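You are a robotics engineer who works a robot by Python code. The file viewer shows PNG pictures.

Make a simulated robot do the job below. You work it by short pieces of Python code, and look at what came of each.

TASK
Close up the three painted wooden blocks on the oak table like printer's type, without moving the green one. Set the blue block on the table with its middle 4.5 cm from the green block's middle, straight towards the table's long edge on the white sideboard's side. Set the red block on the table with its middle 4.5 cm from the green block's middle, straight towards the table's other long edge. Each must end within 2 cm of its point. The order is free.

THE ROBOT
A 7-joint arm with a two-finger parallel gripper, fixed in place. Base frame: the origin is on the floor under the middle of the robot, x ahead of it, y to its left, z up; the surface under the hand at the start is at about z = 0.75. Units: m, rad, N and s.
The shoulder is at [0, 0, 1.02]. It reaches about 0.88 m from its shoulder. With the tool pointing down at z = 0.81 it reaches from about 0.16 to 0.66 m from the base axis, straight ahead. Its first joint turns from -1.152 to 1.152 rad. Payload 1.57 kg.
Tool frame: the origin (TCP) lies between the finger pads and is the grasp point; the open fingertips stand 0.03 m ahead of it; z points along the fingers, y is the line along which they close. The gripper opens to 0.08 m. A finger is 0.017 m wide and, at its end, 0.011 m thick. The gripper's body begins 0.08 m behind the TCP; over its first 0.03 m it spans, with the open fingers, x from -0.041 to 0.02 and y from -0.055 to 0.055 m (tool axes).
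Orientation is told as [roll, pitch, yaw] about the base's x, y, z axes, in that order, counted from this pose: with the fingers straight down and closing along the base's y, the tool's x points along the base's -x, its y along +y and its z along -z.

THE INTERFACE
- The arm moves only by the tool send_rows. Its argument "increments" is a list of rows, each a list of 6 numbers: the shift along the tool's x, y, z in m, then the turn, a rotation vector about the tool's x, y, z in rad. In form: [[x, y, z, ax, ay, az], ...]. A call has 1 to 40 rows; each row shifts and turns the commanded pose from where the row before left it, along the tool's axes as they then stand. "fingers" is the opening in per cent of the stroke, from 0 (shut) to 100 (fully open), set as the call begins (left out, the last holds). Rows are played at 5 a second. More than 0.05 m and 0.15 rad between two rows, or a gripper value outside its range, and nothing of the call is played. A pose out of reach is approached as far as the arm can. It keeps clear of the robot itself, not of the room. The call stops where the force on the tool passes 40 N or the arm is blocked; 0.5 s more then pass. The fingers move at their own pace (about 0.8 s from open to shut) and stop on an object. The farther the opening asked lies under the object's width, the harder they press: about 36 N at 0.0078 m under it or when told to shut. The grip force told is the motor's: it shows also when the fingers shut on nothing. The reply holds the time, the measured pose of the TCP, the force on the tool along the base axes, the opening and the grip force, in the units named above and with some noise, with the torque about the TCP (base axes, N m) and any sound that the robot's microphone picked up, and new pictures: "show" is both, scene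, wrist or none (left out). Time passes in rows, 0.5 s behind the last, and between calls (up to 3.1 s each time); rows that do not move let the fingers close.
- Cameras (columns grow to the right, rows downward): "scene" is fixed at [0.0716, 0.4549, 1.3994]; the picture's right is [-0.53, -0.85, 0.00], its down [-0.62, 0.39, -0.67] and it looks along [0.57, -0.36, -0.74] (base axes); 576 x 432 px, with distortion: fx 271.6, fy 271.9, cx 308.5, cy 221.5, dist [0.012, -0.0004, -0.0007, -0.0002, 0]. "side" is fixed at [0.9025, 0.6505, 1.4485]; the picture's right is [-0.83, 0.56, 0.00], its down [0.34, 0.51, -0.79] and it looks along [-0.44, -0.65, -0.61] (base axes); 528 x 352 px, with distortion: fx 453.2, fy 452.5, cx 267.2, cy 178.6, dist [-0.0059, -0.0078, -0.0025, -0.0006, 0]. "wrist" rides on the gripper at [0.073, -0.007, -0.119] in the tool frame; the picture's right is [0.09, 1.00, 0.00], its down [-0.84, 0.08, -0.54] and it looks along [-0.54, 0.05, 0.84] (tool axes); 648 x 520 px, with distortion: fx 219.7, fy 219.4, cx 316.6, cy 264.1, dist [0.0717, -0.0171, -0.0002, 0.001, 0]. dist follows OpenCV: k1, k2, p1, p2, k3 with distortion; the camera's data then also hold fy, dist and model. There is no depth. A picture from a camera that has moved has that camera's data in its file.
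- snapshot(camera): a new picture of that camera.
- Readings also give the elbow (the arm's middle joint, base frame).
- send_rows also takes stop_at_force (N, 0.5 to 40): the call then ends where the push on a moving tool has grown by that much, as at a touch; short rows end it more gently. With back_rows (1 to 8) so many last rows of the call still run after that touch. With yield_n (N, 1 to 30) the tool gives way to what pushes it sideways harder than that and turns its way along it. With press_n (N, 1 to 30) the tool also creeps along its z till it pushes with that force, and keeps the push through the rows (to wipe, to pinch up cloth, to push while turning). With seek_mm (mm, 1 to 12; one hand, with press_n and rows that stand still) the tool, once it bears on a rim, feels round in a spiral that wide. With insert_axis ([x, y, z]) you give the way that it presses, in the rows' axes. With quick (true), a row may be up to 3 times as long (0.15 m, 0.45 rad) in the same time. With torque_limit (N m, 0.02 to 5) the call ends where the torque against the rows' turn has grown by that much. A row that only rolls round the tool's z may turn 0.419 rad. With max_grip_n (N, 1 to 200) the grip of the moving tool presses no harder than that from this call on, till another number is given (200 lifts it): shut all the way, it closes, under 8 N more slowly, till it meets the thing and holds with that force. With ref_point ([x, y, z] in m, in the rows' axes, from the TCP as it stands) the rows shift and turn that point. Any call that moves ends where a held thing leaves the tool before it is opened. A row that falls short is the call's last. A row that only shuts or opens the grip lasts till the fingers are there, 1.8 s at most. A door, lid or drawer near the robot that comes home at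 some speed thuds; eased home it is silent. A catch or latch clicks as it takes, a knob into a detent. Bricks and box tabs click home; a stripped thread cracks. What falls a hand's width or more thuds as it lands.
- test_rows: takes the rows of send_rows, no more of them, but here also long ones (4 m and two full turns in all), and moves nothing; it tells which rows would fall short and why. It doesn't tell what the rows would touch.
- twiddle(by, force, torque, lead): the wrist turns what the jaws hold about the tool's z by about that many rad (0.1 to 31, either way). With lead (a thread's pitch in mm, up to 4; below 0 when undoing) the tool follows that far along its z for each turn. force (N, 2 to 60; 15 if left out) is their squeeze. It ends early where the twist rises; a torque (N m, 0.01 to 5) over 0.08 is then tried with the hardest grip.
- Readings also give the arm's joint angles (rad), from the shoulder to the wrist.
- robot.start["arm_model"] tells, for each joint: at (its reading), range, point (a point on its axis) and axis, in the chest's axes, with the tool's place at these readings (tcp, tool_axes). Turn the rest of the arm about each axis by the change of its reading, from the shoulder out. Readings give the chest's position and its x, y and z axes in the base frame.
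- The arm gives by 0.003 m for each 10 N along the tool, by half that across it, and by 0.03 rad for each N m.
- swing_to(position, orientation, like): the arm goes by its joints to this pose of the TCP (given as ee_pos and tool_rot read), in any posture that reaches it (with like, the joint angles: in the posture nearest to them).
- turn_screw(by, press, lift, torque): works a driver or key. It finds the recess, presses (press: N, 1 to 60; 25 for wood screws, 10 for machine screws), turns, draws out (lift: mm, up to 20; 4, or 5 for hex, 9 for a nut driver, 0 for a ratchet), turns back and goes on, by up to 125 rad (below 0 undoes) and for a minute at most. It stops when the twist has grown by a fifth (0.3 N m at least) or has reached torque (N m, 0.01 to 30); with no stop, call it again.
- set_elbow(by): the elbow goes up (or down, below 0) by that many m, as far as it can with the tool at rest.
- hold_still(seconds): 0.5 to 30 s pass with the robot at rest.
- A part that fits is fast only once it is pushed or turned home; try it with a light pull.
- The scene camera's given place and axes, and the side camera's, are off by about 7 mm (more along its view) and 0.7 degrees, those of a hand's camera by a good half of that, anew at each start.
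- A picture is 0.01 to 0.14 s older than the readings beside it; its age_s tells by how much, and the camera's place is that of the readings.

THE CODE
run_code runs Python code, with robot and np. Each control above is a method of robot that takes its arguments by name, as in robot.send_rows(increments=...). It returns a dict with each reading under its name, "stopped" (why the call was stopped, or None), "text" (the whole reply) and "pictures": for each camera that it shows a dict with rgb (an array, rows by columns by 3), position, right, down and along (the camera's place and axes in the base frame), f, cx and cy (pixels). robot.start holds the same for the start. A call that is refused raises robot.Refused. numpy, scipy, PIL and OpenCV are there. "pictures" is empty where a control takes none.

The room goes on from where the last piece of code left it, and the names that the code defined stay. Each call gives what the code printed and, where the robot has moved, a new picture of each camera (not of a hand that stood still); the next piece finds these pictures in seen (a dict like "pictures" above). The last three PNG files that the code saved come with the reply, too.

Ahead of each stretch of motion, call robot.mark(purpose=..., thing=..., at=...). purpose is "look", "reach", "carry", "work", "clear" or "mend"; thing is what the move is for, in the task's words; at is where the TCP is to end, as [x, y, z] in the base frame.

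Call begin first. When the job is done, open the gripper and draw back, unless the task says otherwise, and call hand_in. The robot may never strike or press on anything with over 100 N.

Request:
begin()

```text
The code runs in /workdir/runs/start0.
time: 0.0
ee_pos: [0.3331, 0.1736, 1.0097]
tool_rot: [-0.001, 0.0, 0.001]
ft_force: [-0.2, -0.1, -0.1]
wrist_torque: [0.0, -0.01, 0.02]
grip_width: 0.0799
grip_force: 0.0
joint angles: [-0.485, 0.131, 0.239, 1.78, 0.0, 0.991, 0.485]
elbow: [0.1018, 0.0537, 1.3678]
chest position: [0.0002, 0.0001, 1.0208]
chest axes: [[1.0, 0.0, 0.0], [0.0, 1.0, 0.0], [0.0, 0.0, 1.0]]
at 0 s; pictures: scene, wrist, side
```

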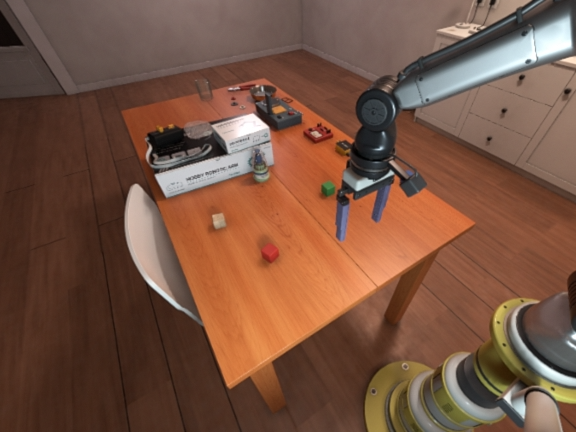

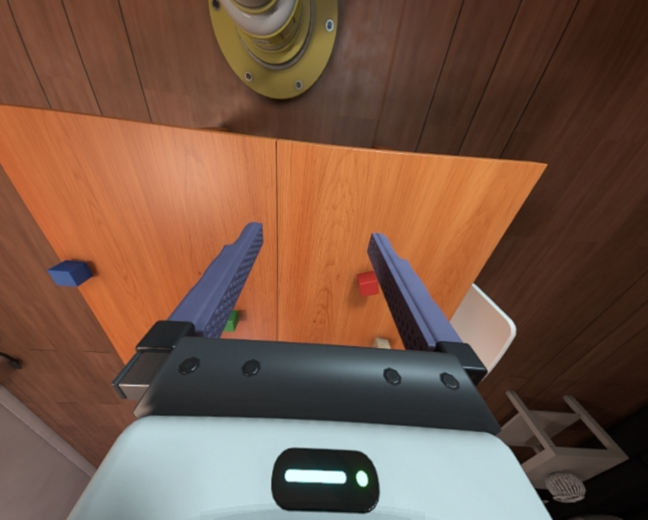

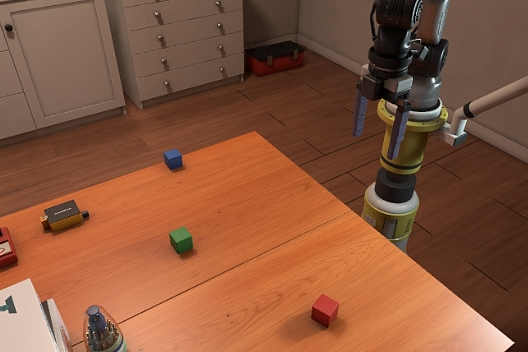

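```python
import cv2, json
from PIL import Image
print(robot.start.keys())
for k,v in robot.start['pictures'].items():
    print(k,{a:b for a,b in v.items() if a!='rgb'})
print(robot.start['arm_model'])
P=robot.start['pictures']
for k in P:
    im=Image.fromarray(P[k]['rgb']); im=im.resize((im.width*3,im.height*3),Image.BICUBIC); im.save(f'{k}_big.png')
```

```text
dict_keys(['stopped', 'text', 'time', 'ee_pos', 'tool_rot', 'ft_force', 'wrist_torque', 'grip_width', 'grip_force', 'joint angles', 'elbow', 'chest position', 'chest axes', 'pictures', 'arm_model'])
scene {'position': array([0.0716, 0.4549, 1.3994]), 'right': array([-0.5329, -0.8462,  0.    ]), 'down': array([-0.6249,  0.3935, -0.6743]), 'along': array([ 0.5706, -0.3593, -0.7385]), 'f': 271.6, 'cx': 308.5, 'cy': 221.5, 'fy': 271.9, 'dist': array([ 0.012 , -0.0004, -0.0007, -0.0002,  0.    ]), 'model': 'radial', 'age_s': 0.031}
wrist {'position': array([0.2595, 0.1679, 1.1273]), 'right': array([-0.0924,  0.9957,  0.    ]), 'down': array([0.8367, 0.0776, 0.5422]), 'along': array([ 0.5399,  0.0501, -0.8403]), 'f': 219.7, 'cx': 316.6, 'cy': 264.1, 'fy': 219.4, 'dist': array([ 0.0717, -0.0171, -0.0002,  0.001 ,  0.    ]), 'model': 'radial', 'age_s': 0.028}
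side {'position': array([0.9025, 0.6505, 1.4485]), 'right': array([-0.8268,  0.5625,  0.    ]), 'down': array([ 0.3444,  0.5061, -0.7907]), 'along': array([-0.4448, -0.6538, -0.6122]), 'f': 453.2, 'cx': 267.2, 'cy': 178.6, 'fy': 452.5, 'dist': array([-0.0059, -0.0078, -0.0025, -0.0006,  0.    ]), 'model': 'radial', 'age_s': 0.028}
{'at': [-0.48468, 0.1316, 0.23876, 1.78006, 0.0, 0.99135, 0.4845], 'range': [[-1.11701, 1.11701], [-1.46608, 2.05949], [-0.45379, 1.65806], [0.03491, 2.56563], [-2.86234, 2.86234], [-2.00713, 2.00713], [-3.00197, 3.00197]], 'point': [[0.0, 0.0, -0.118], [0.0, 0.0, 0.0], [0.0215, 0.0113, 0.1832], [0.1043, 0.0549, 0.3451], [0.187, 0.0984, 0.3182], [0.3332, 0.1754, 0.21], [0.3332, 0.1754, 0.144]], 'axis': [[0.0, 0.0, -1.0], [-0.4659, 0.8849, 0.0], [-0.4659, 0.8849, 0.0], [-0.4659, 0.8849, 0.0], [0.7403, 0.3898, -0.5477], [-0.4659, 0.8848, 0.0], [0.0, -0.0001, -1.0]], 'slides': [False, False, False, False, False, False, False], 'tcp': [0.3332, 0.1754, -0.011], 'tool_axes': [[-1.0, -0.0001, 0.0], [-0.0001, 1.0, -0.0001], [0.0, -0.0001, -1.0]]}
at 0 s; pictures: scene_big.png, wrist_big.png, side_big.png
```

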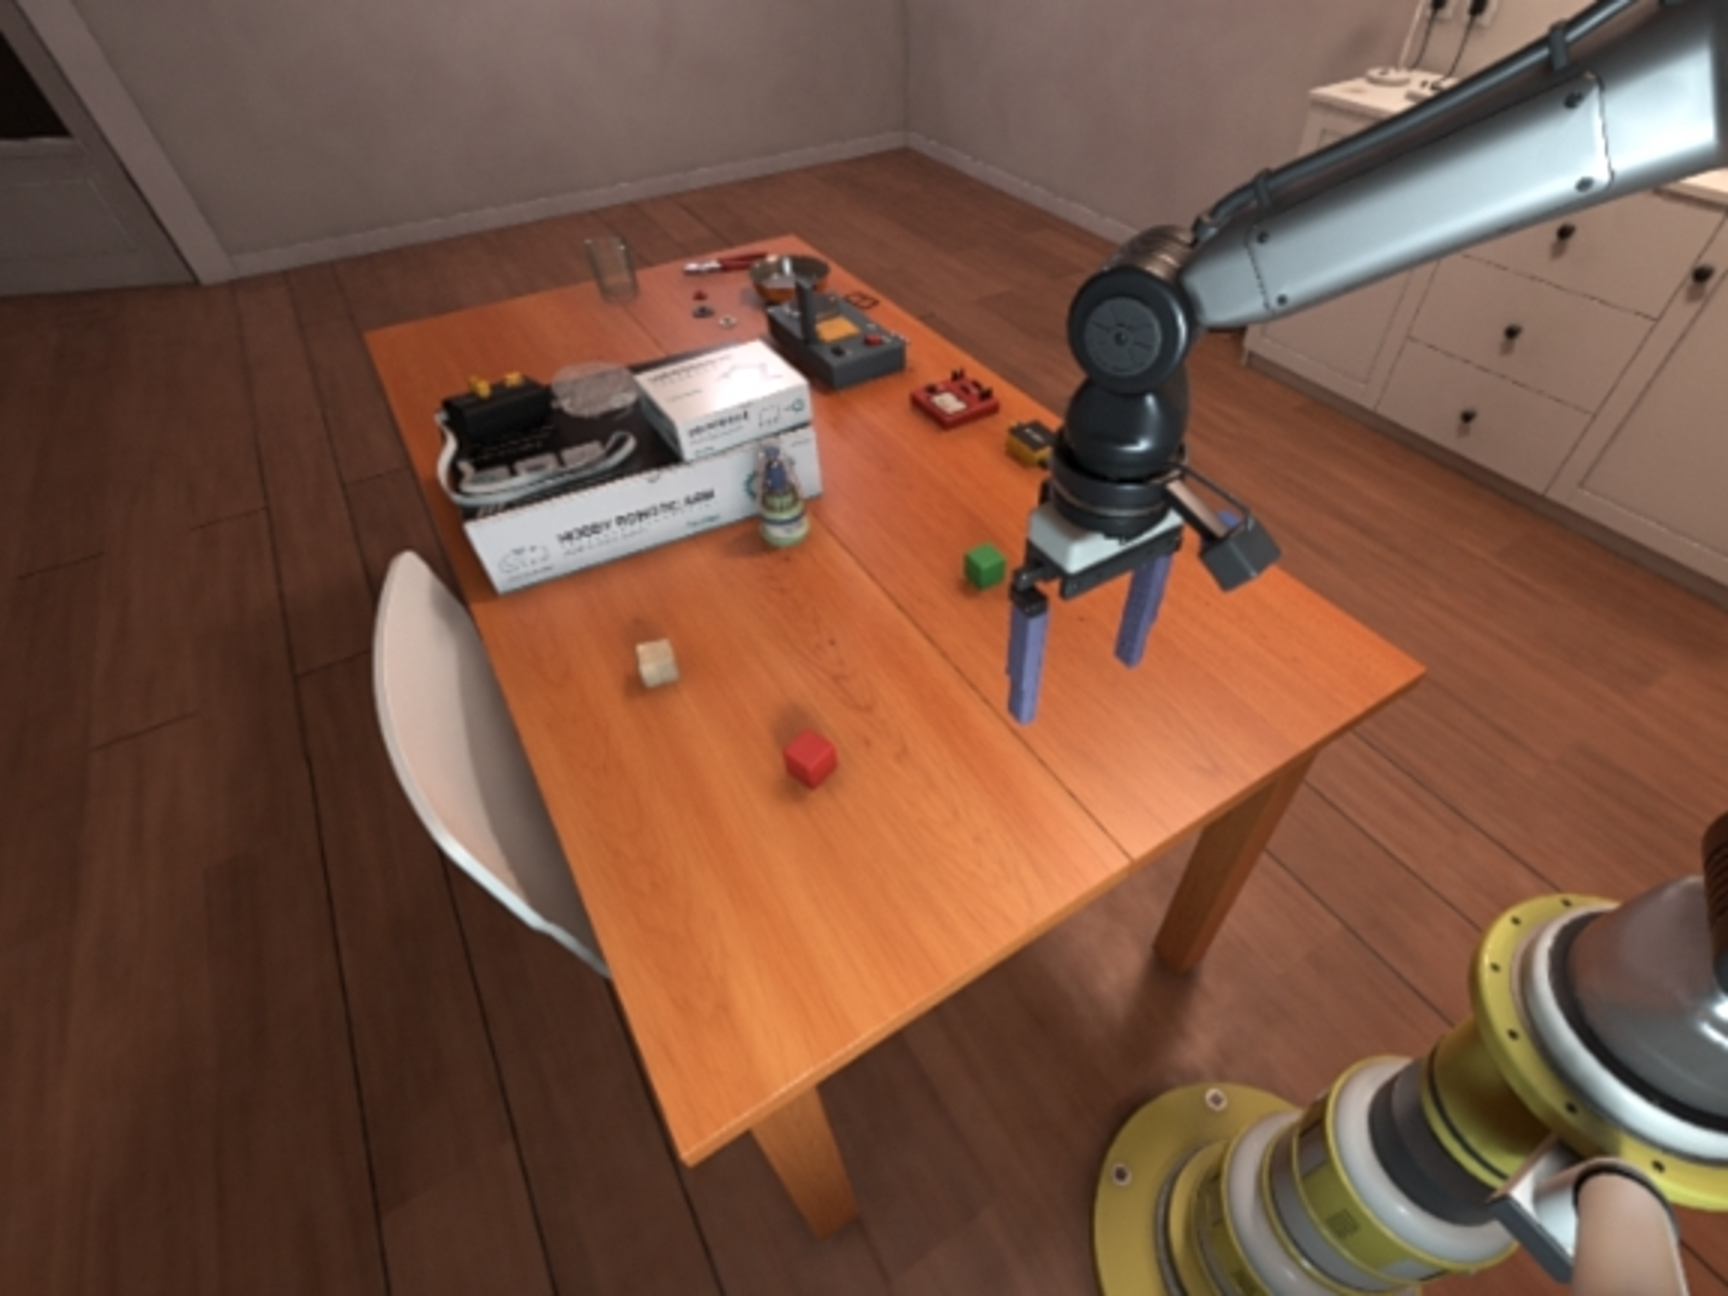

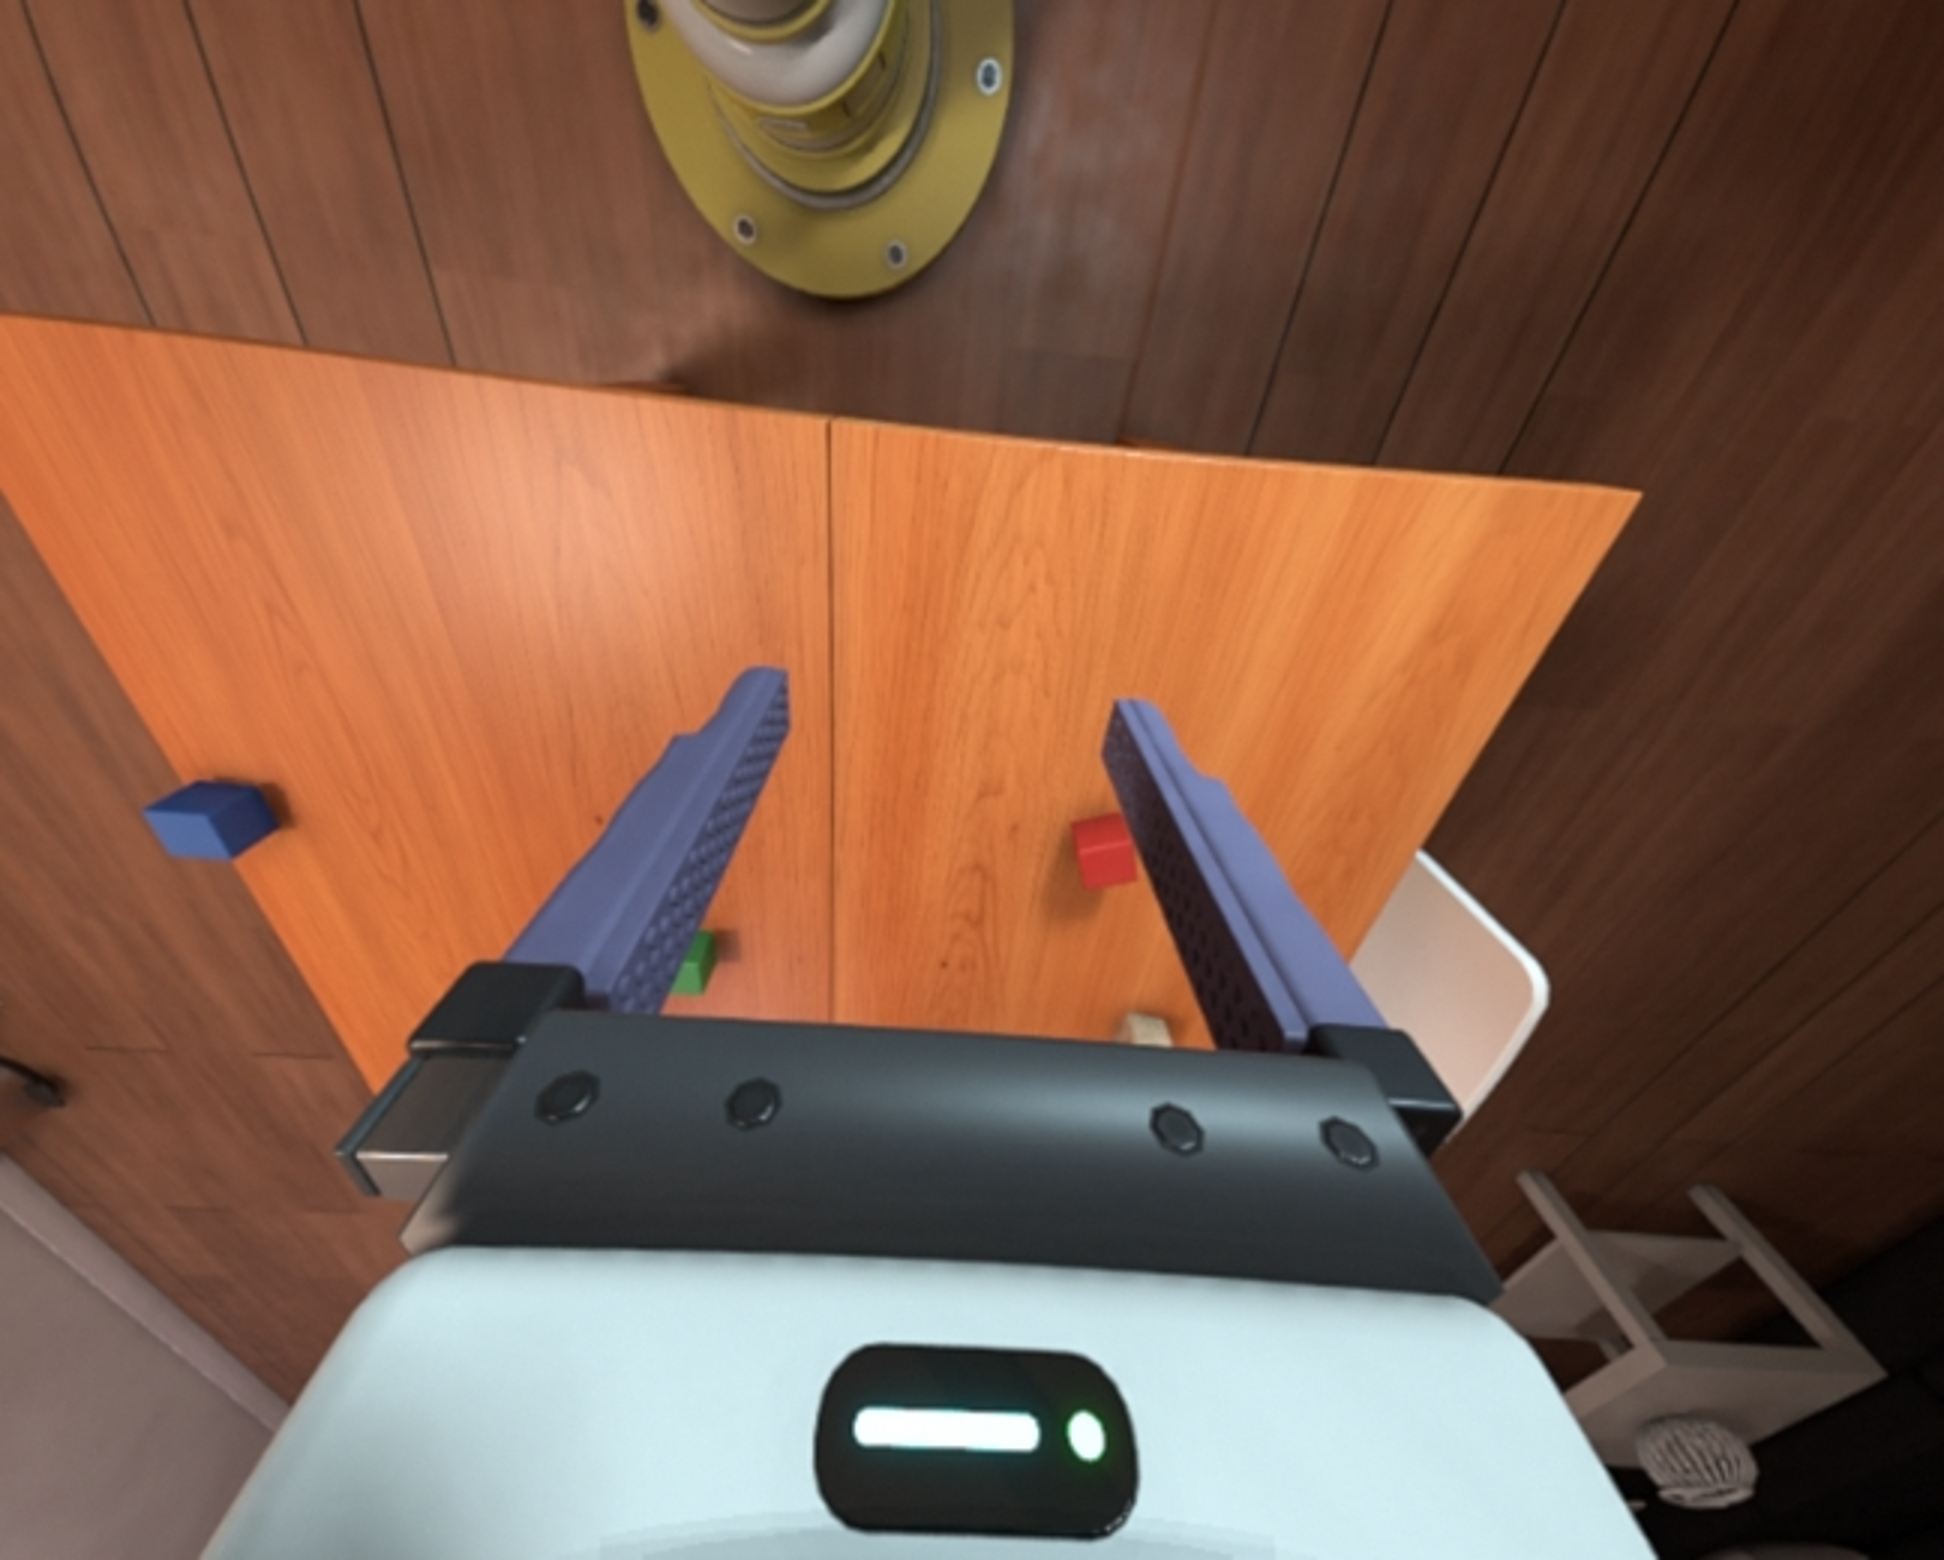

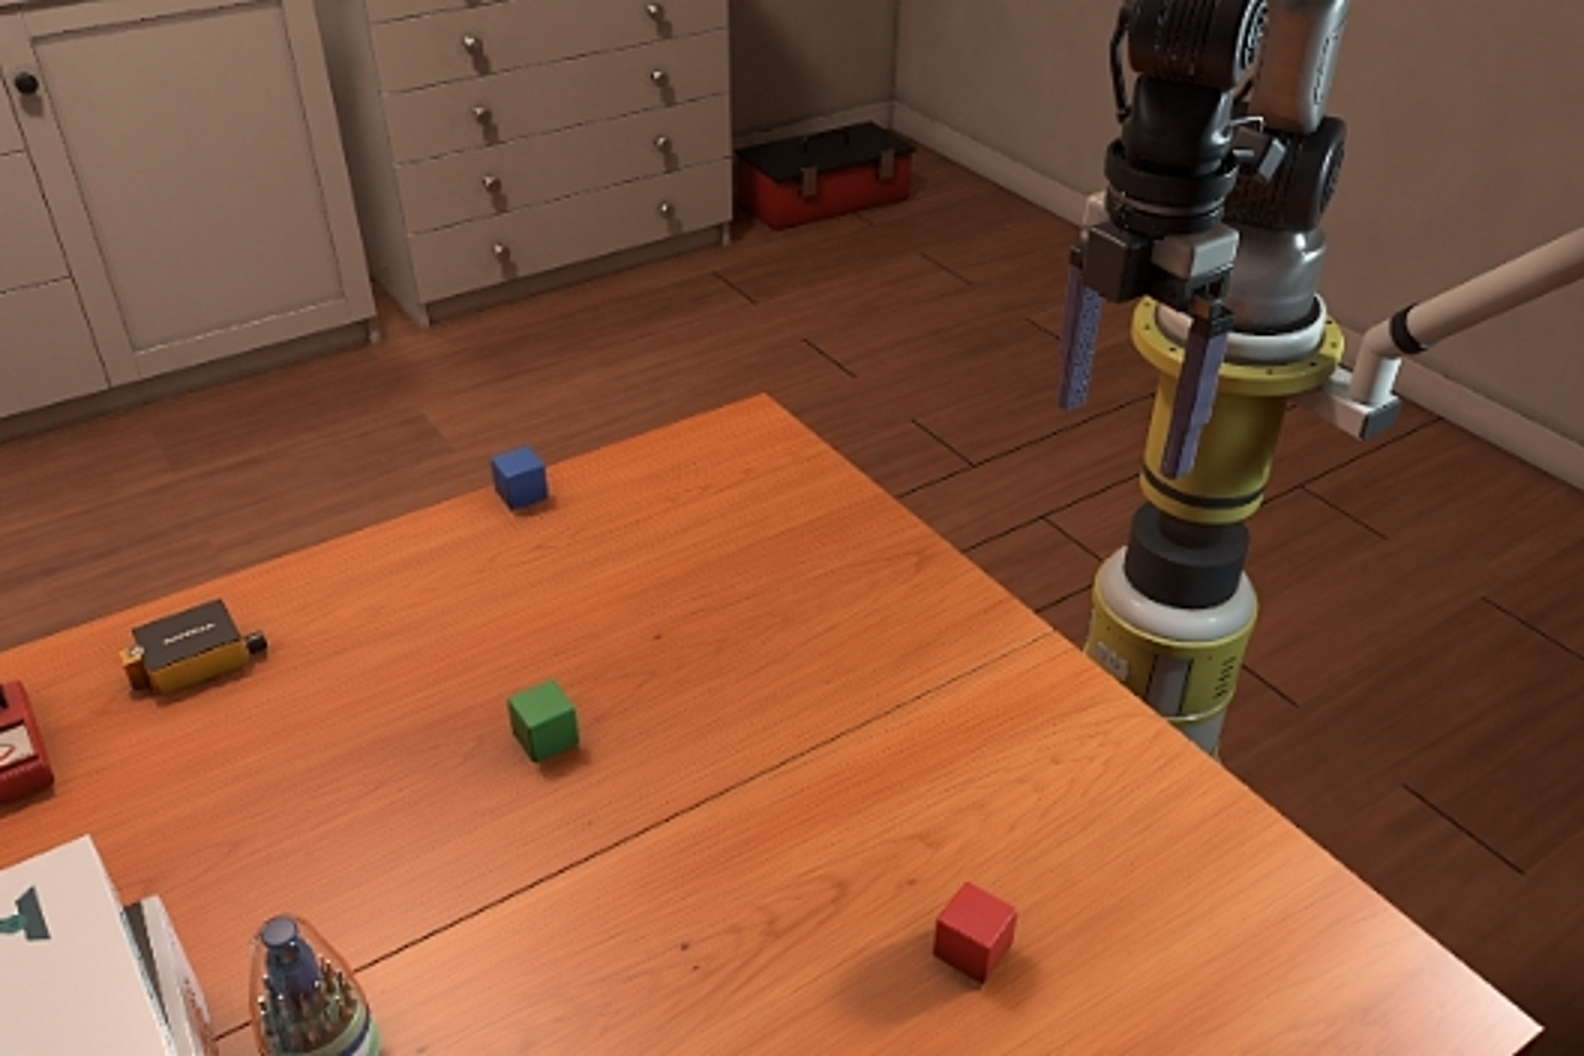

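```python
def Kof(c): return np.array([[c['f'],0,c['cx']],[0,c['fy'],c['cy']],[0,0,1.]])
def Rof(c): return np.array([c['right'],c['down'],c['along']])
def ray(c,uv):
    p=cv2.undistortPointsIter(np.array(uv,float).reshape(-1,1,2),Kof(c),np.array(c['dist'],float),None,None,(3,100,1e-9)).reshape(-1,2)
    d=np.c_[p,np.ones(len(p))]@Rof(c)
    return d/np.linalg.norm(d,axis=1,keepdims=True)
def bp(c,uv,z=0.75):
    d=ray(c,uv); o=np.array(c['position'])
    return o+d*((z-o[2])/d[:,2])[:,None]
def proj(c,X):
    X=np.array(X,float).reshape(-1,3)
    Y=(X-np.array(c['position']))@Rof(c).T
    return cv2.projectPoints(Y,np.zeros(3),np.zeros(3),Kof(c),np.array(c['dist'],float))[0].reshape(-1,2)
def b3(*p): return (np.array(p,float)+0.5)/3-0.5
np.set_printoptions(precision=4,suppress=True)
print('scene',bp(P['scene'],b3((1425,668),(688,1157),(364,333),(795,234),(1131,858),(815,520))))
print('side',bp(P['side'],b3((765,393),(1543,1027),(1055,629),(360,971),(0,652))))
print('wrist',bp(P['wrist'],b3((1641,492),(830,420),(832,1020),(0,315),(0,490),(370,1090),(1350,957))))
def tri(obs):
    A=np.zeros((3,3));b=np.zeros(3)
    for c,uv in obs:
        d=ray(c,uv)[0];M=np.eye(3)-np.outer(d,d);A+=M;b+=M@c['position']
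    X=np.linalg.solve(A,b)
    return X,[proj(c,X)[0]-np.array(uv).ravel() for c,uv in obs]
print(tri([(P['scene'],b3((1425,668))),(P['side'],b3((765,393)))]))
print(tri([(P['scene'],b3((688,1157))),(P['side'],b3((1543,1027))),(P['wrist'],b3((1641,492)))]))
print(tri([(P['scene'],b3((1131,858))),(P['side'],b3((1055,629))),(P['wrist'],b3((830,420)))]))
def crop(c,uv,r=20,s=12):
    im=Image.fromarray(c['rgb']);u,v=int(round(uv[0])),int(round(uv[1]))
    return im.crop((u-r,v-r,u+r,v+r)).resize((2*r*s,2*r*s),Image.BICUBIC)
def sheet(ims,n,name):
    w,h=ims[0].size;S=Image.new('RGB',(w*n,h*((len(ims)+n-1)//n)))
    for i,m in enumerate(ims):S.paste(m,((i%n)*w,(i//n)*h))
    S.save(name)
sheet([crop(P['side'],(173,159)),crop(P['side'],(181,240)),crop(P['side'],(325,310)),crop(P['wrist'],(70,273),24,10),crop(P['scene'],(328,188)),crop(P['scene'],(270,253))],3,'crops.png')
```

```text
scene [[ 0.2853 -0.311   0.75  ]
 [ 0.2709  0.525   0.75  ]
 [ 1.7262  0.54    0.75  ]
 [ 1.7398 -0.2742  0.75  ]
 [ 0.2811  0.1086  0.75  ]
 [ 0.8643  0.1254  0.75  ]]
side [[ 0.2966 -0.3049  0.75  ]
 [ 0.3031  0.5257  0.75  ]
 [ 0.2995  0.1106  0.75  ]
 [ 0.8506  0.1064  0.75  ]
 [ 0.9786 -0.318   0.75  ]]
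wrist [[ 0.2906  0.5183  0.75  ]
 [ 0.29    0.1111  0.75  ]
 [ 0.7442  0.1096  0.75  ]
 [ 0.29   -0.2521  0.75  ]
 [ 0.3668 -0.2978  0.75  ]
 [ 0.867  -0.3008  0.75  ]
 [ 0.6257  0.5167  0.75  ]]
(array([ 0.2879, -0.3198,  0.7408]), [array([-0.283 ,  0.3529]), array([-0.1957, -0.4094])])
(array([0.2854, 0.5266, 0.7333]), [array([-1.506, -4.294]), array([3.0689, 0.5595]), array([-1.7361, -4.9899])])
(array([0.2887, 0.1047, 0.7387]), [array([-1.5805, -0.6976]), array([1.1465, 0.4936]), array([-3.1677, -2.1554])])
at 0 s; pictures: crops.png
```

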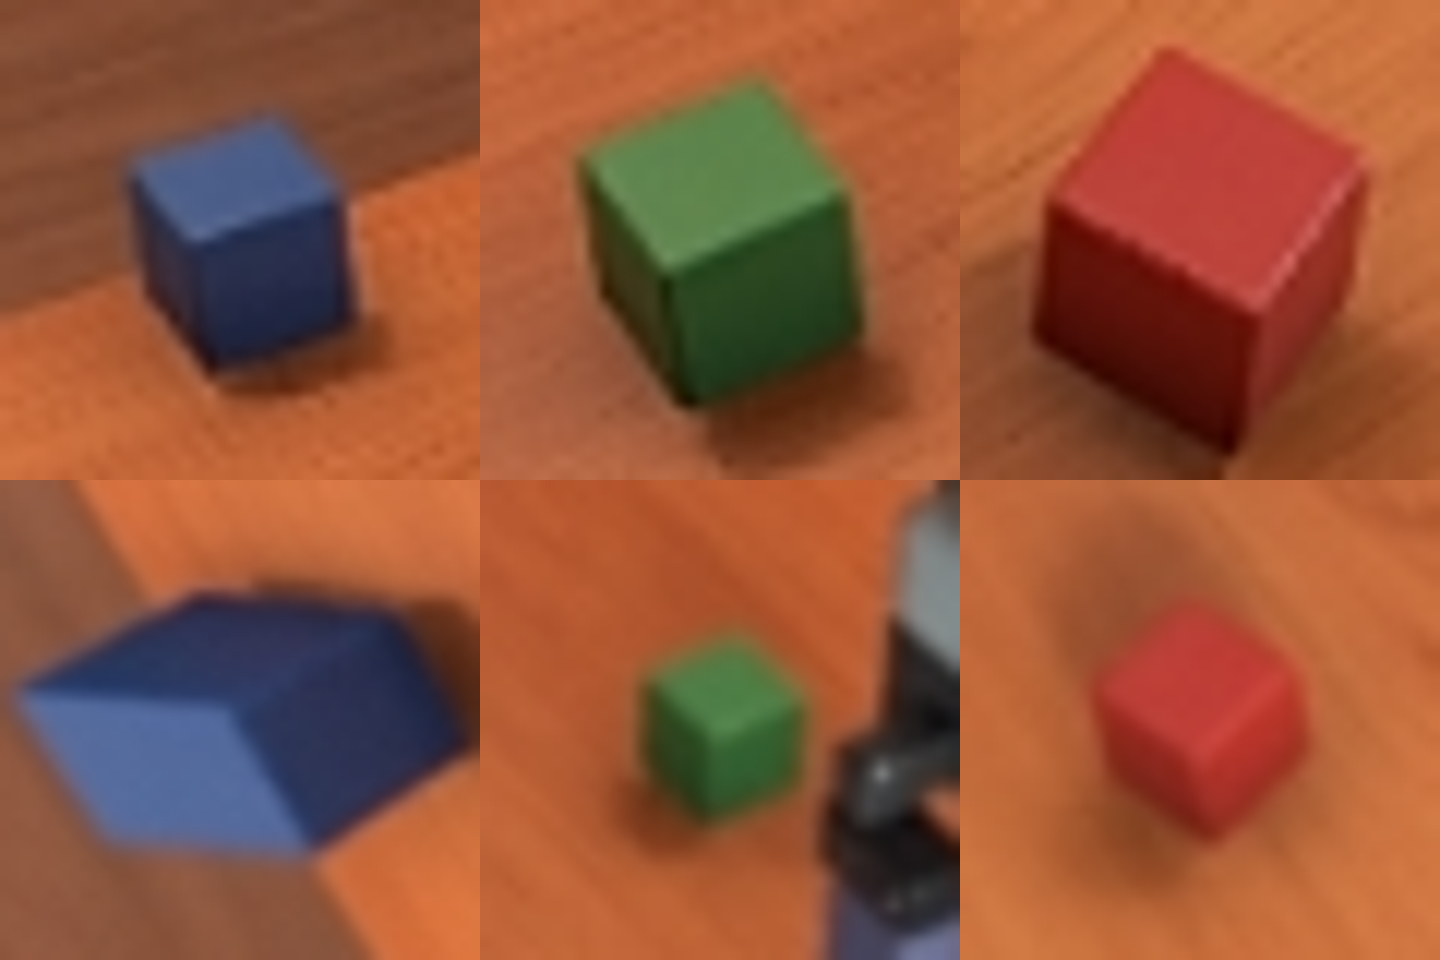

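```python
from scipy.optimize import least_squares
from scipy.spatial.transform import Rotation as Rot
def cpx(center,cell,pts,r=20,s=12,n=3):
    o=np.array([(cell%n)*480,(cell//n)*480])
    return (np.array(pts,float)-o+0.5)/s-0.5+np.array(center)-r
# corner observations: (cam, block, top?, px)
O=[]
def add(cam,blk,top,bot,center,cell,**k):
    for p in cpx(center,cell,top,**k):O.append((cam,blk,1,p))
    if len(bot):
        for p in cpx(center,cell,bot,**k):O.append((cam,blk,0,p))
add('side','blue',[(125,164),(273,114),(345,194),(195,243)],[(143,290),(213,378),(359,324)],(173,159),0)
add('side','green',[(577,153),(760,76),(850,190),(668,273)],[(600,295),(688,413),(868,333)],(181,240),1)
add('side','red',[(1166,42),(1370,155),(1257,313),(1046,198)],[(1031,335),(1237,458),(1349,300)],(325,310),2)
add('wrist','blue',[(14,690),(232,708),(312,858),(105,843)],[(198,592),(397,610),(471,745)],(70,273),3,r=24,s=10)
add('scene','green',[(640,680),(738,633),(809,690),(711,738)],[(643,772),(708,829),(802,780)],(328,188),4)
add('scene','red',[(1092,685),(1196,597),(1302,670),(1205,762)],[(1110,768),(1214,845),(1311,750)],(270,253),5)
for o in O:
    print(o[:3],bp(P[o[0]],o[3],0.75+0.03*o[2])[0])
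```

```text
('side', 'blue', 1) [ 0.5781 -0.3089  0.78  ]
('side', 'blue', 1) [ 0.5432 -0.3087  0.78  ]
('side', 'blue', 1) [ 0.5436 -0.2717  0.78  ]
('side', 'blue', 1) [ 0.5781 -0.2729  0.78  ]
('side', 'blue', 0) [ 0.5805 -0.3043  0.75  ]
('side', 'blue', 0) [ 0.5815 -0.2658  0.75  ]
('side', 'blue', 0) [ 0.5468 -0.2661  0.75  ]
('side', 'green', 1) [ 0.6905 -0.0273  0.78  ]
('side', 'green', 1) [ 0.6556 -0.027   0.78  ]
('side', 'green', 1) [0.6553 0.0076 0.78  ]
('side', 'green', 1) [0.6899 0.0081 0.78  ]
('side', 'green', 0) [ 0.6927 -0.0225  0.75  ]
('side', 'green', 0) [0.692  0.0119 0.75  ]
('side', 'green', 0) [0.6577 0.0123 0.75  ]
('side', 'red', 1) [0.5265 0.2741 0.78  ]
('side', 'red', 1) [0.5147 0.3072 0.78  ]
('side', 'red', 1) [0.5466 0.319  0.78  ]
('side', 'red', 1) [0.5593 0.2861 0.78  ]
('side', 'red', 0) [0.5613 0.2879 0.75  ]
('side', 'red', 0) [0.5495 0.3218 0.75  ]
('side', 'red', 0) [0.5177 0.3102 0.75  ]
('wrist', 'blue', 1) [ 0.5392 -0.2934  0.78  ]
('wrist', 'blue', 1) [ 0.54   -0.2585  0.78  ]
('wrist', 'blue', 1) [ 0.5751 -0.2611  0.78  ]
('wrist', 'blue', 1) [ 0.5745 -0.2958  0.78  ]
('wrist', 'blue', 0) [ 0.5365 -0.2884  0.75  ]
('wrist', 'blue', 0) [ 0.5374 -0.2547  0.75  ]
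('wrist', 'blue', 0) [ 0.5697 -0.2552  0.75  ]
('scene', 'green', 1) [0.6775 0.0218 0.78  ]
('scene', 'green', 1) [ 0.6799 -0.0151  0.78  ]
('scene', 'green', 1) [ 0.6473 -0.0176  0.78  ]
('scene', 'green', 1) [0.6451 0.0189 0.78  ]
('scene', 'green', 0) [0.671  0.0238 0.75  ]
('scene', 'green', 0) [0.6399 0.0217 0.75  ]
('scene', 'green', 0) [ 0.6427 -0.0144  0.75  ]
('scene', 'red', 1) [0.5314 0.3252 0.78  ]
('scene', 'red', 1) [0.5419 0.2927 0.78  ]
('scene', 'red', 1) [0.509  0.2814 0.78  ]
('scene', 'red', 1) [0.4976 0.3126 0.78  ]
('scene', 'red', 0) [0.5289 0.3259 0.75  ]
('scene', 'red', 0) [0.4957 0.3147 0.75  ]
('scene', 'red', 0) [0.5077 0.2824 0.75  ]
at 0 s; pictures: none, as the robot has not moved
```

```python
def adj(c,dp,dr,hand=False):
    d=dict(c);R=Rot.from_rotvec(dr).as_matrix()
    R0=Rof(c)
    # offsets in the camera's own axes
    d['position']=np.array(c['position'])+R0.T@dp
    R1=R@R0
    d['right'],d['down'],d['along']=R1
    return d
def corners(x,y,yaw,s,z0):
    out={}
    for top in (0,1):
        out[top]=np.array([[x+s/2*(a*np.cos(yaw)-b*np.sin(yaw)),y+s/2*(a*np.sin(yaw)+b*np.cos(yaw)),z0+s*top] for a,b in((1,1),(-1,1),(-1,-1),(1,-1))])
    return out
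sheet([crop(P['scene'],(341,238)),crop(P['scene'],(376,219)),crop(P['side'],(357,133)),crop(P['side'],(392,156)),crop(P['wrist'],(255,230)),crop(P['wrist'],(378,241))],3,'crops.png')
ee=np.array(robot.start['ee_pos'])
for k in P:
    print(k,proj(P[k],[ee+[0,0.0455,-0.03],ee+[0,-0.0455,-0.03]]))
    print(k,proj(P[k],[ee+[a,b,-0.03] for b in(-0.04,0.04) for a in (-0.0085,0.0085)]))
```

```text
scene [[338.5536 234.8985]
 [373.1576 217.2408]]
scene [[373.8724 220.7596]
 [368.5255 215.786 ]
 [343.3252 236.5514]
 [338.2426 231.0414]]
wrist [[375.3259 244.888 ]
 [253.1575 234.6981]]
wrist [[260.2184 224.522 ]
 [261.3402 245.5853]
 [370.673  234.0036]
 [365.6297 254.0417]]
side [[392.8257 154.4479]
 [358.1132 132.4604]]
side [[363.289  132.393 ]
 [356.8411 135.0298]
 [393.8576 151.5463]
 [387.2869 154.5277]]
at 0 s; pictures: crops.png
```

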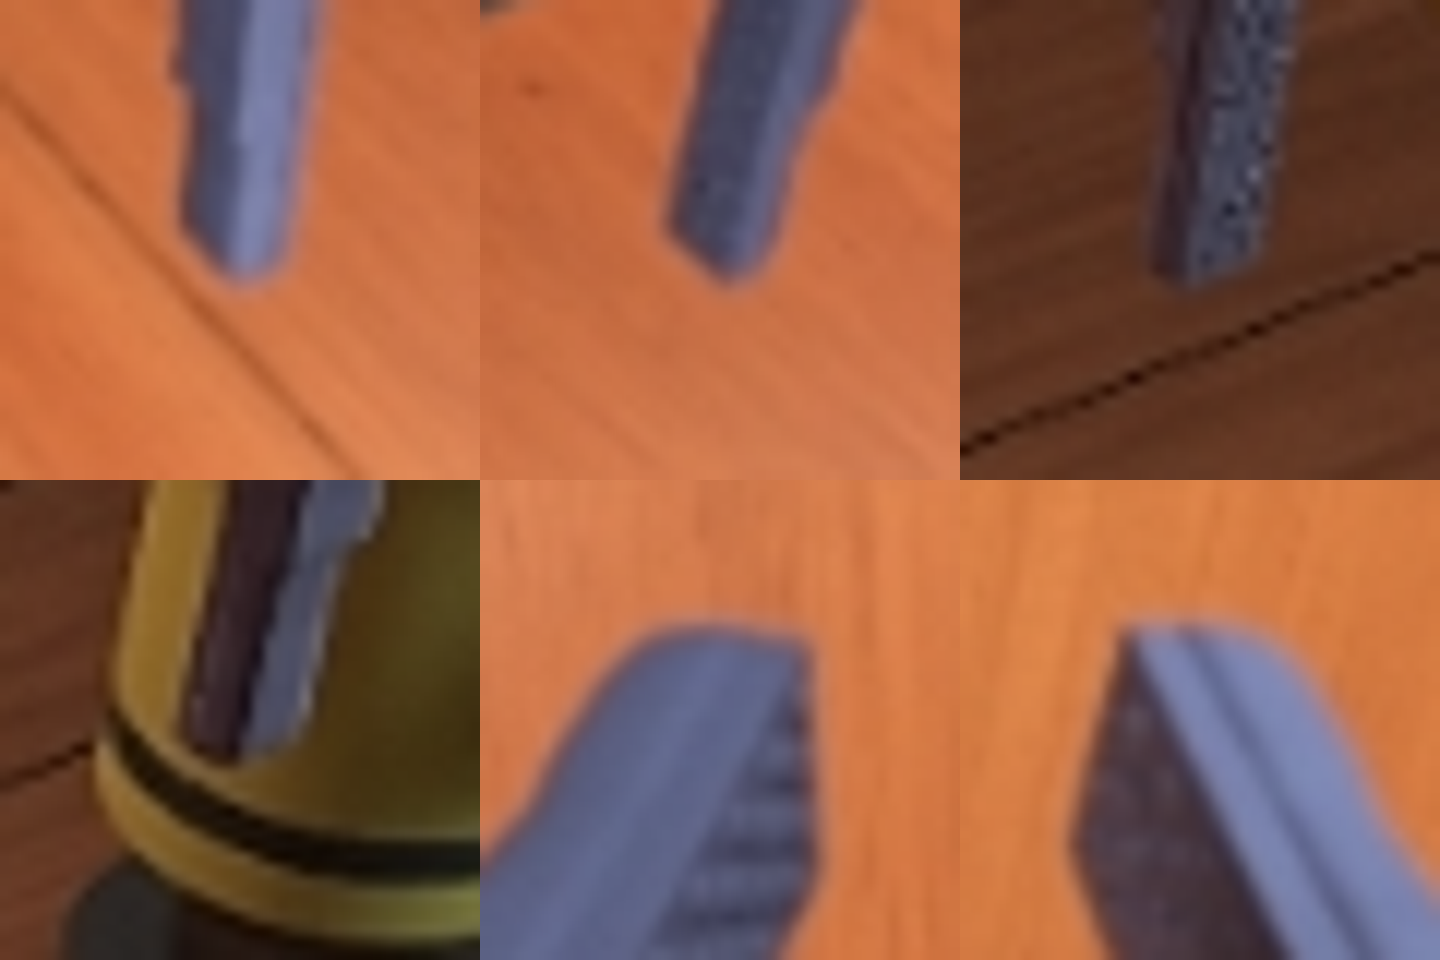

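```python
F=[]
def addf(cam,center,cell,off,px,sig=0.7): F.append((cam,ee+np.array(off+[-0.03]),cpx(center,cell,[px])[0],sig))
addf('scene',(376,219),1,[-0.0085,-0.04],(728,292));addf('scene',(376,219),1,[0.0085,-0.04],(664,232))
addf('scene',(341,238),0,[-0.0085,0.04],(290,265),1.0)
addf('side',(357,133),2,[0.0085,-0.04],(1188,290));addf('side',(357,133),2,[-0.0085,-0.04],(1262,262));addf('side',(392,156),3,[0.0085,0.04],(176,745),1.0)
addf('wrist',(255,230),4,[-0.0085,-0.04],(812,640));addf('wrist',(255,230),4,[0.0085,-0.04],(822,880))
addf('wrist',(378,241),5,[-0.0085,0.04],(1123,625));addf('wrist',(378,241),5,[0.0085,0.04],(1068,850))
CAM=dict(P)  # name-> picture
base={'scene':'scene','side':'side','wrist':'wrist'}
T=[('scene','nr',b3(1425,668)),('scene','nl',b3(688,1157)),('scene','fl',b3(364,333)),('scene','fr',b3(795,234)),('scene','nm',b3(1131,858)),
   ('side','nr',b3(765,393)),('side','nl',b3(1543,1027)),('side','nm',b3(1055,629)),('wrist','nl',b3(1641,492)),('wrist','nm',b3(830,420))]
L=[('scene','m',b3(815,520)),('side','m',b3(360,971)),('side','r',b3(0,652)),('wrist','m',b3(832,1020)),('wrist','n',b3(0,315)),('wrist','r',b3(0,490)),('wrist','r',b3(370,1090)),('wrist','l',b3(1350,957))]
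blks=['blue','green','red']
def unpack(p):
    off={k:(p[6*i:6*i+3],p[6*i+3:6*i+6]) for i,k in enumerate(['scene','side','wrist'])}
    z,tx,ty,tyaw,w,l,s=p[18:25]
    B={k:p[25+3*i:28+3*i] for i,k in enumerate(blks)}
    return off,(z,tx,ty,tyaw,w,l,s),B
def res(p):
    off,(z,tx,ty,tyaw,w,l,s),B=unpack(p)
    C={k:adj(CAM[k],*off[base[k]]) for k in CAM}
    r=[]
    for k,f in(('scene',1),('side',1),('wrist',0.55)):
        r+=list(off[k][0]/(f*np.array([0.004,0.004,0.007])))+list(off[k][1]/(f*0.008))
    r.append((z-0.75)/0.01)
    ex=np.array([np.cos(tyaw),np.sin(tyaw),0]);ey=np.array([-np.sin(tyaw),np.cos(tyaw),0]);o=np.array([tx,ty,z])
    TP={'nm':o,'nl':o+ey*w/2,'nr':o-ey*w/2,'fl':o+ey*w/2+ex*l,'fr':o-ey*w/2+ex*l}
    for cam,n,uv in T:r+=list((proj(C[cam],TP[n])[0]-uv)/0.8)
    for cam,n,uv in L:
        X=bp(C[cam],uv,z)[0]-o
        r.append({'m':X@ey,'r':X@ey+w/2,'l':X@ey-w/2,'n':X@ex}[n]/0.003)
    for cam,X,uv,sig in F:r+=list((proj(C[cam],X)[0]-uv)/sig)
    for cam,b,top,uv in O:
        q=proj(C[cam],corners(*B[b],s,z)[top])-uv
        r+=list(q[np.argmin((q**2).sum(1))]/0.5)
    return np.array(r)
p0=np.r_[np.zeros(18),0.75,0.29,0.11,0,0.83,1.45,0.035,0.557,-0.28,0,0.668,-0.005,0,0.53,0.30,0.35]
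def res0(p):
    global O
    o=O;O=[];r=res(p);O=o;return np.r_[r,(p[24:]-p0[24:])/0.01]
s0=least_squares(res0,p0,x_scale=0.01);p1=s0.x
def show(sol):
    off,t,B=unpack(sol.x);print(off);print(np.array(t));print(B);print('rms',np.sqrt(np.mean(sol.fun**2)),np.abs(sol.fun).max())
    print('sd',np.sqrt(np.diag(np.linalg.inv(sol.jac.T@sol.jac)))[18:])
show(s0)
off,t,B=unpack(p1)
for i,b in enumerate(blks):
    pts=[bp(adj(CAM[c],*off[c]),uv,t[0]+0.035)[0] for c,bb,top,uv in O if bb==b and top]
    p1[25+3*i:27+3*i]=np.mean(pts,0)[:2]
sol=least_squares(res,p1,x_scale=0.01,loss='soft_l1');show(sol)
```

```text
{'scene': (array([-0.0019, -0.0027,  0.0103]), array([-0.0071,  0.0003, -0.0152])), 'side': (array([ 0.0005, -0.0015,  0.0049]), array([ 0.0001, -0.0043,  0.0121])), 'wrist': (array([-0.0013,  0.002 , -0.0028]), array([-0.001 , -0.0027,  0.0018]))}
[0.7481 0.2903 0.1089 0.0015 0.8287 1.4888 0.035 ]
{'blue': array([ 0.557, -0.28 ,  0.   ]), 'green': array([ 0.668, -0.005,  0.   ]), 'red': array([0.53, 0.3 , 0.35])}
rms 0.5983606433836878 1.8972951360456627
sd [0.0021 0.0009 0.0013 0.0032 0.0051 0.0148 0.01   0.01   0.01   0.01
 0.01   0.01   0.01   0.01   0.01   0.01  ]
{'scene': (array([-0.0014, -0.0024,  0.014 ]), array([-0.0072, -0.0005, -0.0146])), 'side': (array([ 0.0001, -0.0012,  0.01  ]), array([-0.0004, -0.0061,  0.0126])), 'wrist': (array([-0.0011,  0.002 , -0.0029]), array([-0.0005, -0.0017,  0.0022]))}
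[0.7501 0.2903 0.1092 0.001  0.8237 1.4765 0.0343]
{'blue': array([ 0.5574, -0.276 , -0.0267]), 'green': array([ 0.6663, -0.0009,  0.0215]), 'red': array([0.5296, 0.2979, 0.3467])}
rms 0.5740372251254781 2.00693813623802
sd [0.0026 0.001  0.0013 0.0037 0.0069 0.0158 0.0004 0.0028 0.004  0.0156
 0.0031 0.0021 0.0178 0.0019 0.0016 0.0158]
at 0 s; pictures: none, as the robot has not moved
```

```python
from scipy.spatial.transform import Slerp
R0=np.diag([-1.,1,-1])
def Rt(yaw,lean=0.):
    # yaw about base z, then lean the fingertips out toward +x
    return Rot.from_euler('y',-lean).as_matrix()@Rot.from_euler('z',yaw).as_matrix()@R0
def Rread(r): return Rot.from_euler('xyz',r['tool_rot']).as_matrix()@R0
cmd=[np.array(robot.start['ee_pos']),Rread(robot.start)]
def rows_of(poses,start=None):
    p,R=start or cmd;out=[]
    for q,S in poses:
        out.append([float(v) for v in np.r_[R.T@(np.array(q)-p),Rot.from_matrix(R.T@S).as_rotvec()]]);p,R=np.array(q),S
    return out
print(Rt(-np.pi/2,0.07))
h=-np.pi/2
for lean in(0,0.03,0.05,0.07):
    ps=[([0.53,0.298,0.85],Rt(h+0.347)),([0.53,0.298,0.788],Rt(h+0.347)),([0.53,0.298,0.85],Rt(h+0.347)),([0.666,0.044,0.85],Rt(h,lean)),([0.666,0.044,0.788],Rt(h,lean)),([0.666,0.044,0.86],Rt(h,lean)),
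        ([0.557,-0.276,0.85],Rt(h-0.027)),([0.557,-0.276,0.788],Rt(h-0.027)),([0.557,-0.276,0.85],Rt(h-0.027)),([0.666,-0.046,0.85],Rt(h,lean)),([0.666,-0.046,0.788],Rt(h,lean)),([0.666,-0.046,0.87],Rt(h,lean))]
    print(lean,robot.test_rows(increments=rows_of(ps))['text'])
```

```text
[[-0.      0.9976  0.0699]
 [ 1.      0.      0.    ]
 [-0.      0.0699 -0.9976]]
0 would fall short: row 4, 5, 6, 10, 11, 12 (row 4: the arm is stretched; short by 0.012 m and 0.017 rad; no clear posture reaches the last pose from here; it does with the tool turned by [0.0, -0.262, 0.0] rad about the base axes)
0.03 every row is in reach
0.05 every row is in reach
0.07 every row is in reach
at 0 s; pictures: scene, wrist, side
```

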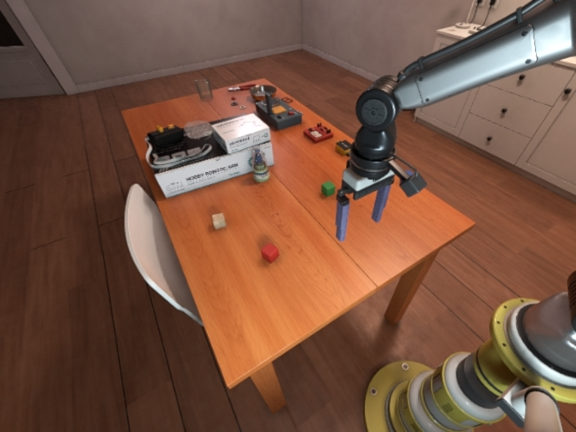

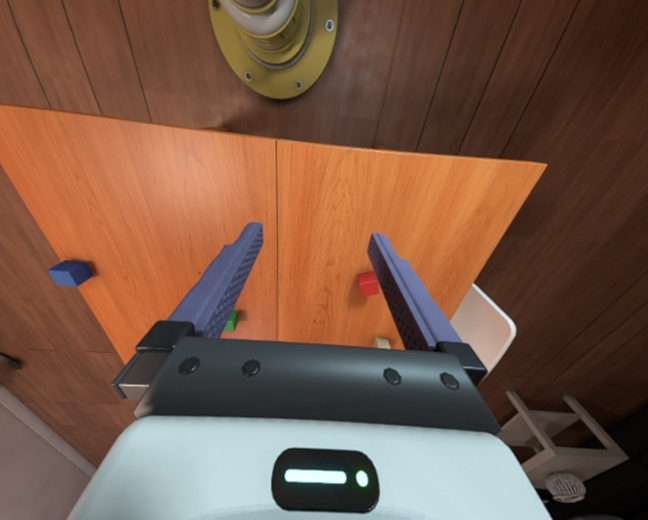

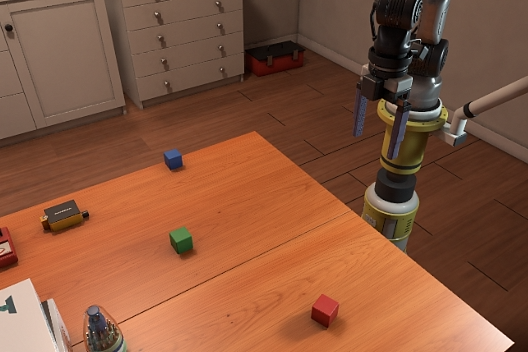

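```python
def bez(ctrl,t):
    c=[np.array(x,float) for x in ctrl]
    while len(c)>1:c=[(1-t)*a+t*b for a,b in zip(c[:-1],c[1:])]
    return c[0]
def path(via,end,Rend,n,r0=0.,r1=1.):
    ctrl=[cmd[0]]+list(via)+[end]
    ts=np.linspace(0,1,400);pts=np.array([bez(ctrl,t) for t in ts])
    sl=np.r_[0,np.cumsum(np.linalg.norm(np.diff(pts,axis=0),axis=1))];sl/=sl[-1]
    S=Slerp([0,1],Rot.from_matrix([cmd[1],Rend]));out=[]
    sm=lambda u:u*u*(3-2*u)
    for i in range(1,n+1):
        u=i/n
        out.append((bez(ctrl,np.interp(sm(u),sl,ts)),S(sm(np.clip((u-r0)/(r1-r0),0,1))).as_matrix()))
    return out
def go(ps,**k):
    global cmd,last
    rows=rows_of(ps);a=np.array(rows)
    print('max step',np.linalg.norm(a[:,:3],axis=1).max(),np.linalg.norm(a[:,3:],axis=1).max())
    last=robot.send_rows(increments=rows,**k)
    if last['stopped']: cmd=[np.array(last['ee_pos']),Rread(last)]
    else: cmd=[np.array(ps[-1][0]),ps[-1][1]]
    print(last['text']);print('cmd',cmd[0],'err',np.array(last['ee_pos'])-cmd[0],Rot.from_matrix(Rread(last)@cmd[1].T).as_rotvec())
    return last
robot.mark(purpose='reach',thing='red block',at=[0.53,0.298,0.788])
r=go(path([[0.53,0.298,0.95]],[0.53,0.298,0.85],Rt(h+0.347),14),fingers=85)
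```

```text
max step 0.03198628752599915 0.1303355070479224
time: 3.2
ee_pos: [0.5306, 0.2988, 0.8489]
tool_rot: [0.002, -0.002, -1.228]
ft_force: [-0.5, 0.4, 0.9]
wrist_torque: [-0.02, 0.02, -0.05]
grip_width: 0.0681
grip_force: 0.1
joint angles: [-0.515, 1.011, 0.113, 0.902, -0.002, 1.114, 1.744]
elbow: [0.2916, 0.1643, 1.1723]
joints allow a turn about the tool's z of: [1.222, -4.712]
chest position: [0.0002, 0.0001, 1.0208]
chest axes: [[1.0, 0.0, 0.0], [0.0, 1.0, 0.0], [0.0, 0.0, 1.0]]
cmd [0.53  0.298 0.85 ] err [ 0.0006  0.0008 -0.0011] [-0.0012 -0.0026 -0.0042]
at 3 s; pictures: scene, wrist, side
```

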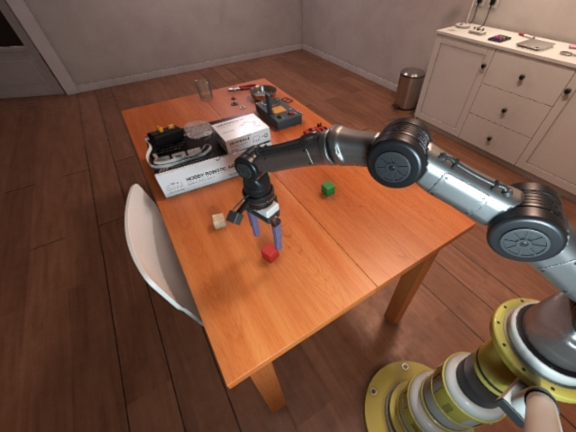

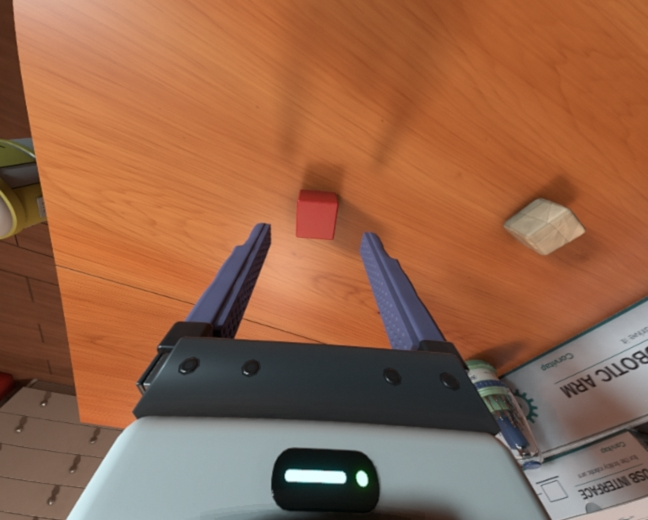

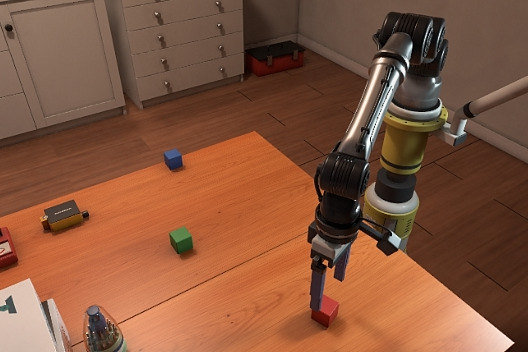

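```python
from PIL import ImageDraw
off,t,B=unpack(sol.x)
def overlay(c,cam,cubes,center,r=40,s=12,mark=True):
    C=adj(c,*off[cam]);im=crop(c,center,r,s);d=ImageDraw.Draw(im)
    for cb in cubes:
        cs=corners(*cb,t[6],t[0])
        for top in(0,1):
            for q in (proj(C,cs[top])-np.round(center)+r+0.5)*s:
                d.ellipse([q[0]-3,q[1]-3,q[0]+3,q[1]+3],fill='cyan' if top else 'yellow')
    return im
W1=seen['wrist'];S1=dict(seen)
overlay(W1,'wrist',[B['red']],(317,214)).save('o.png')
```

```text
at 3 s; pictures: o.png
```

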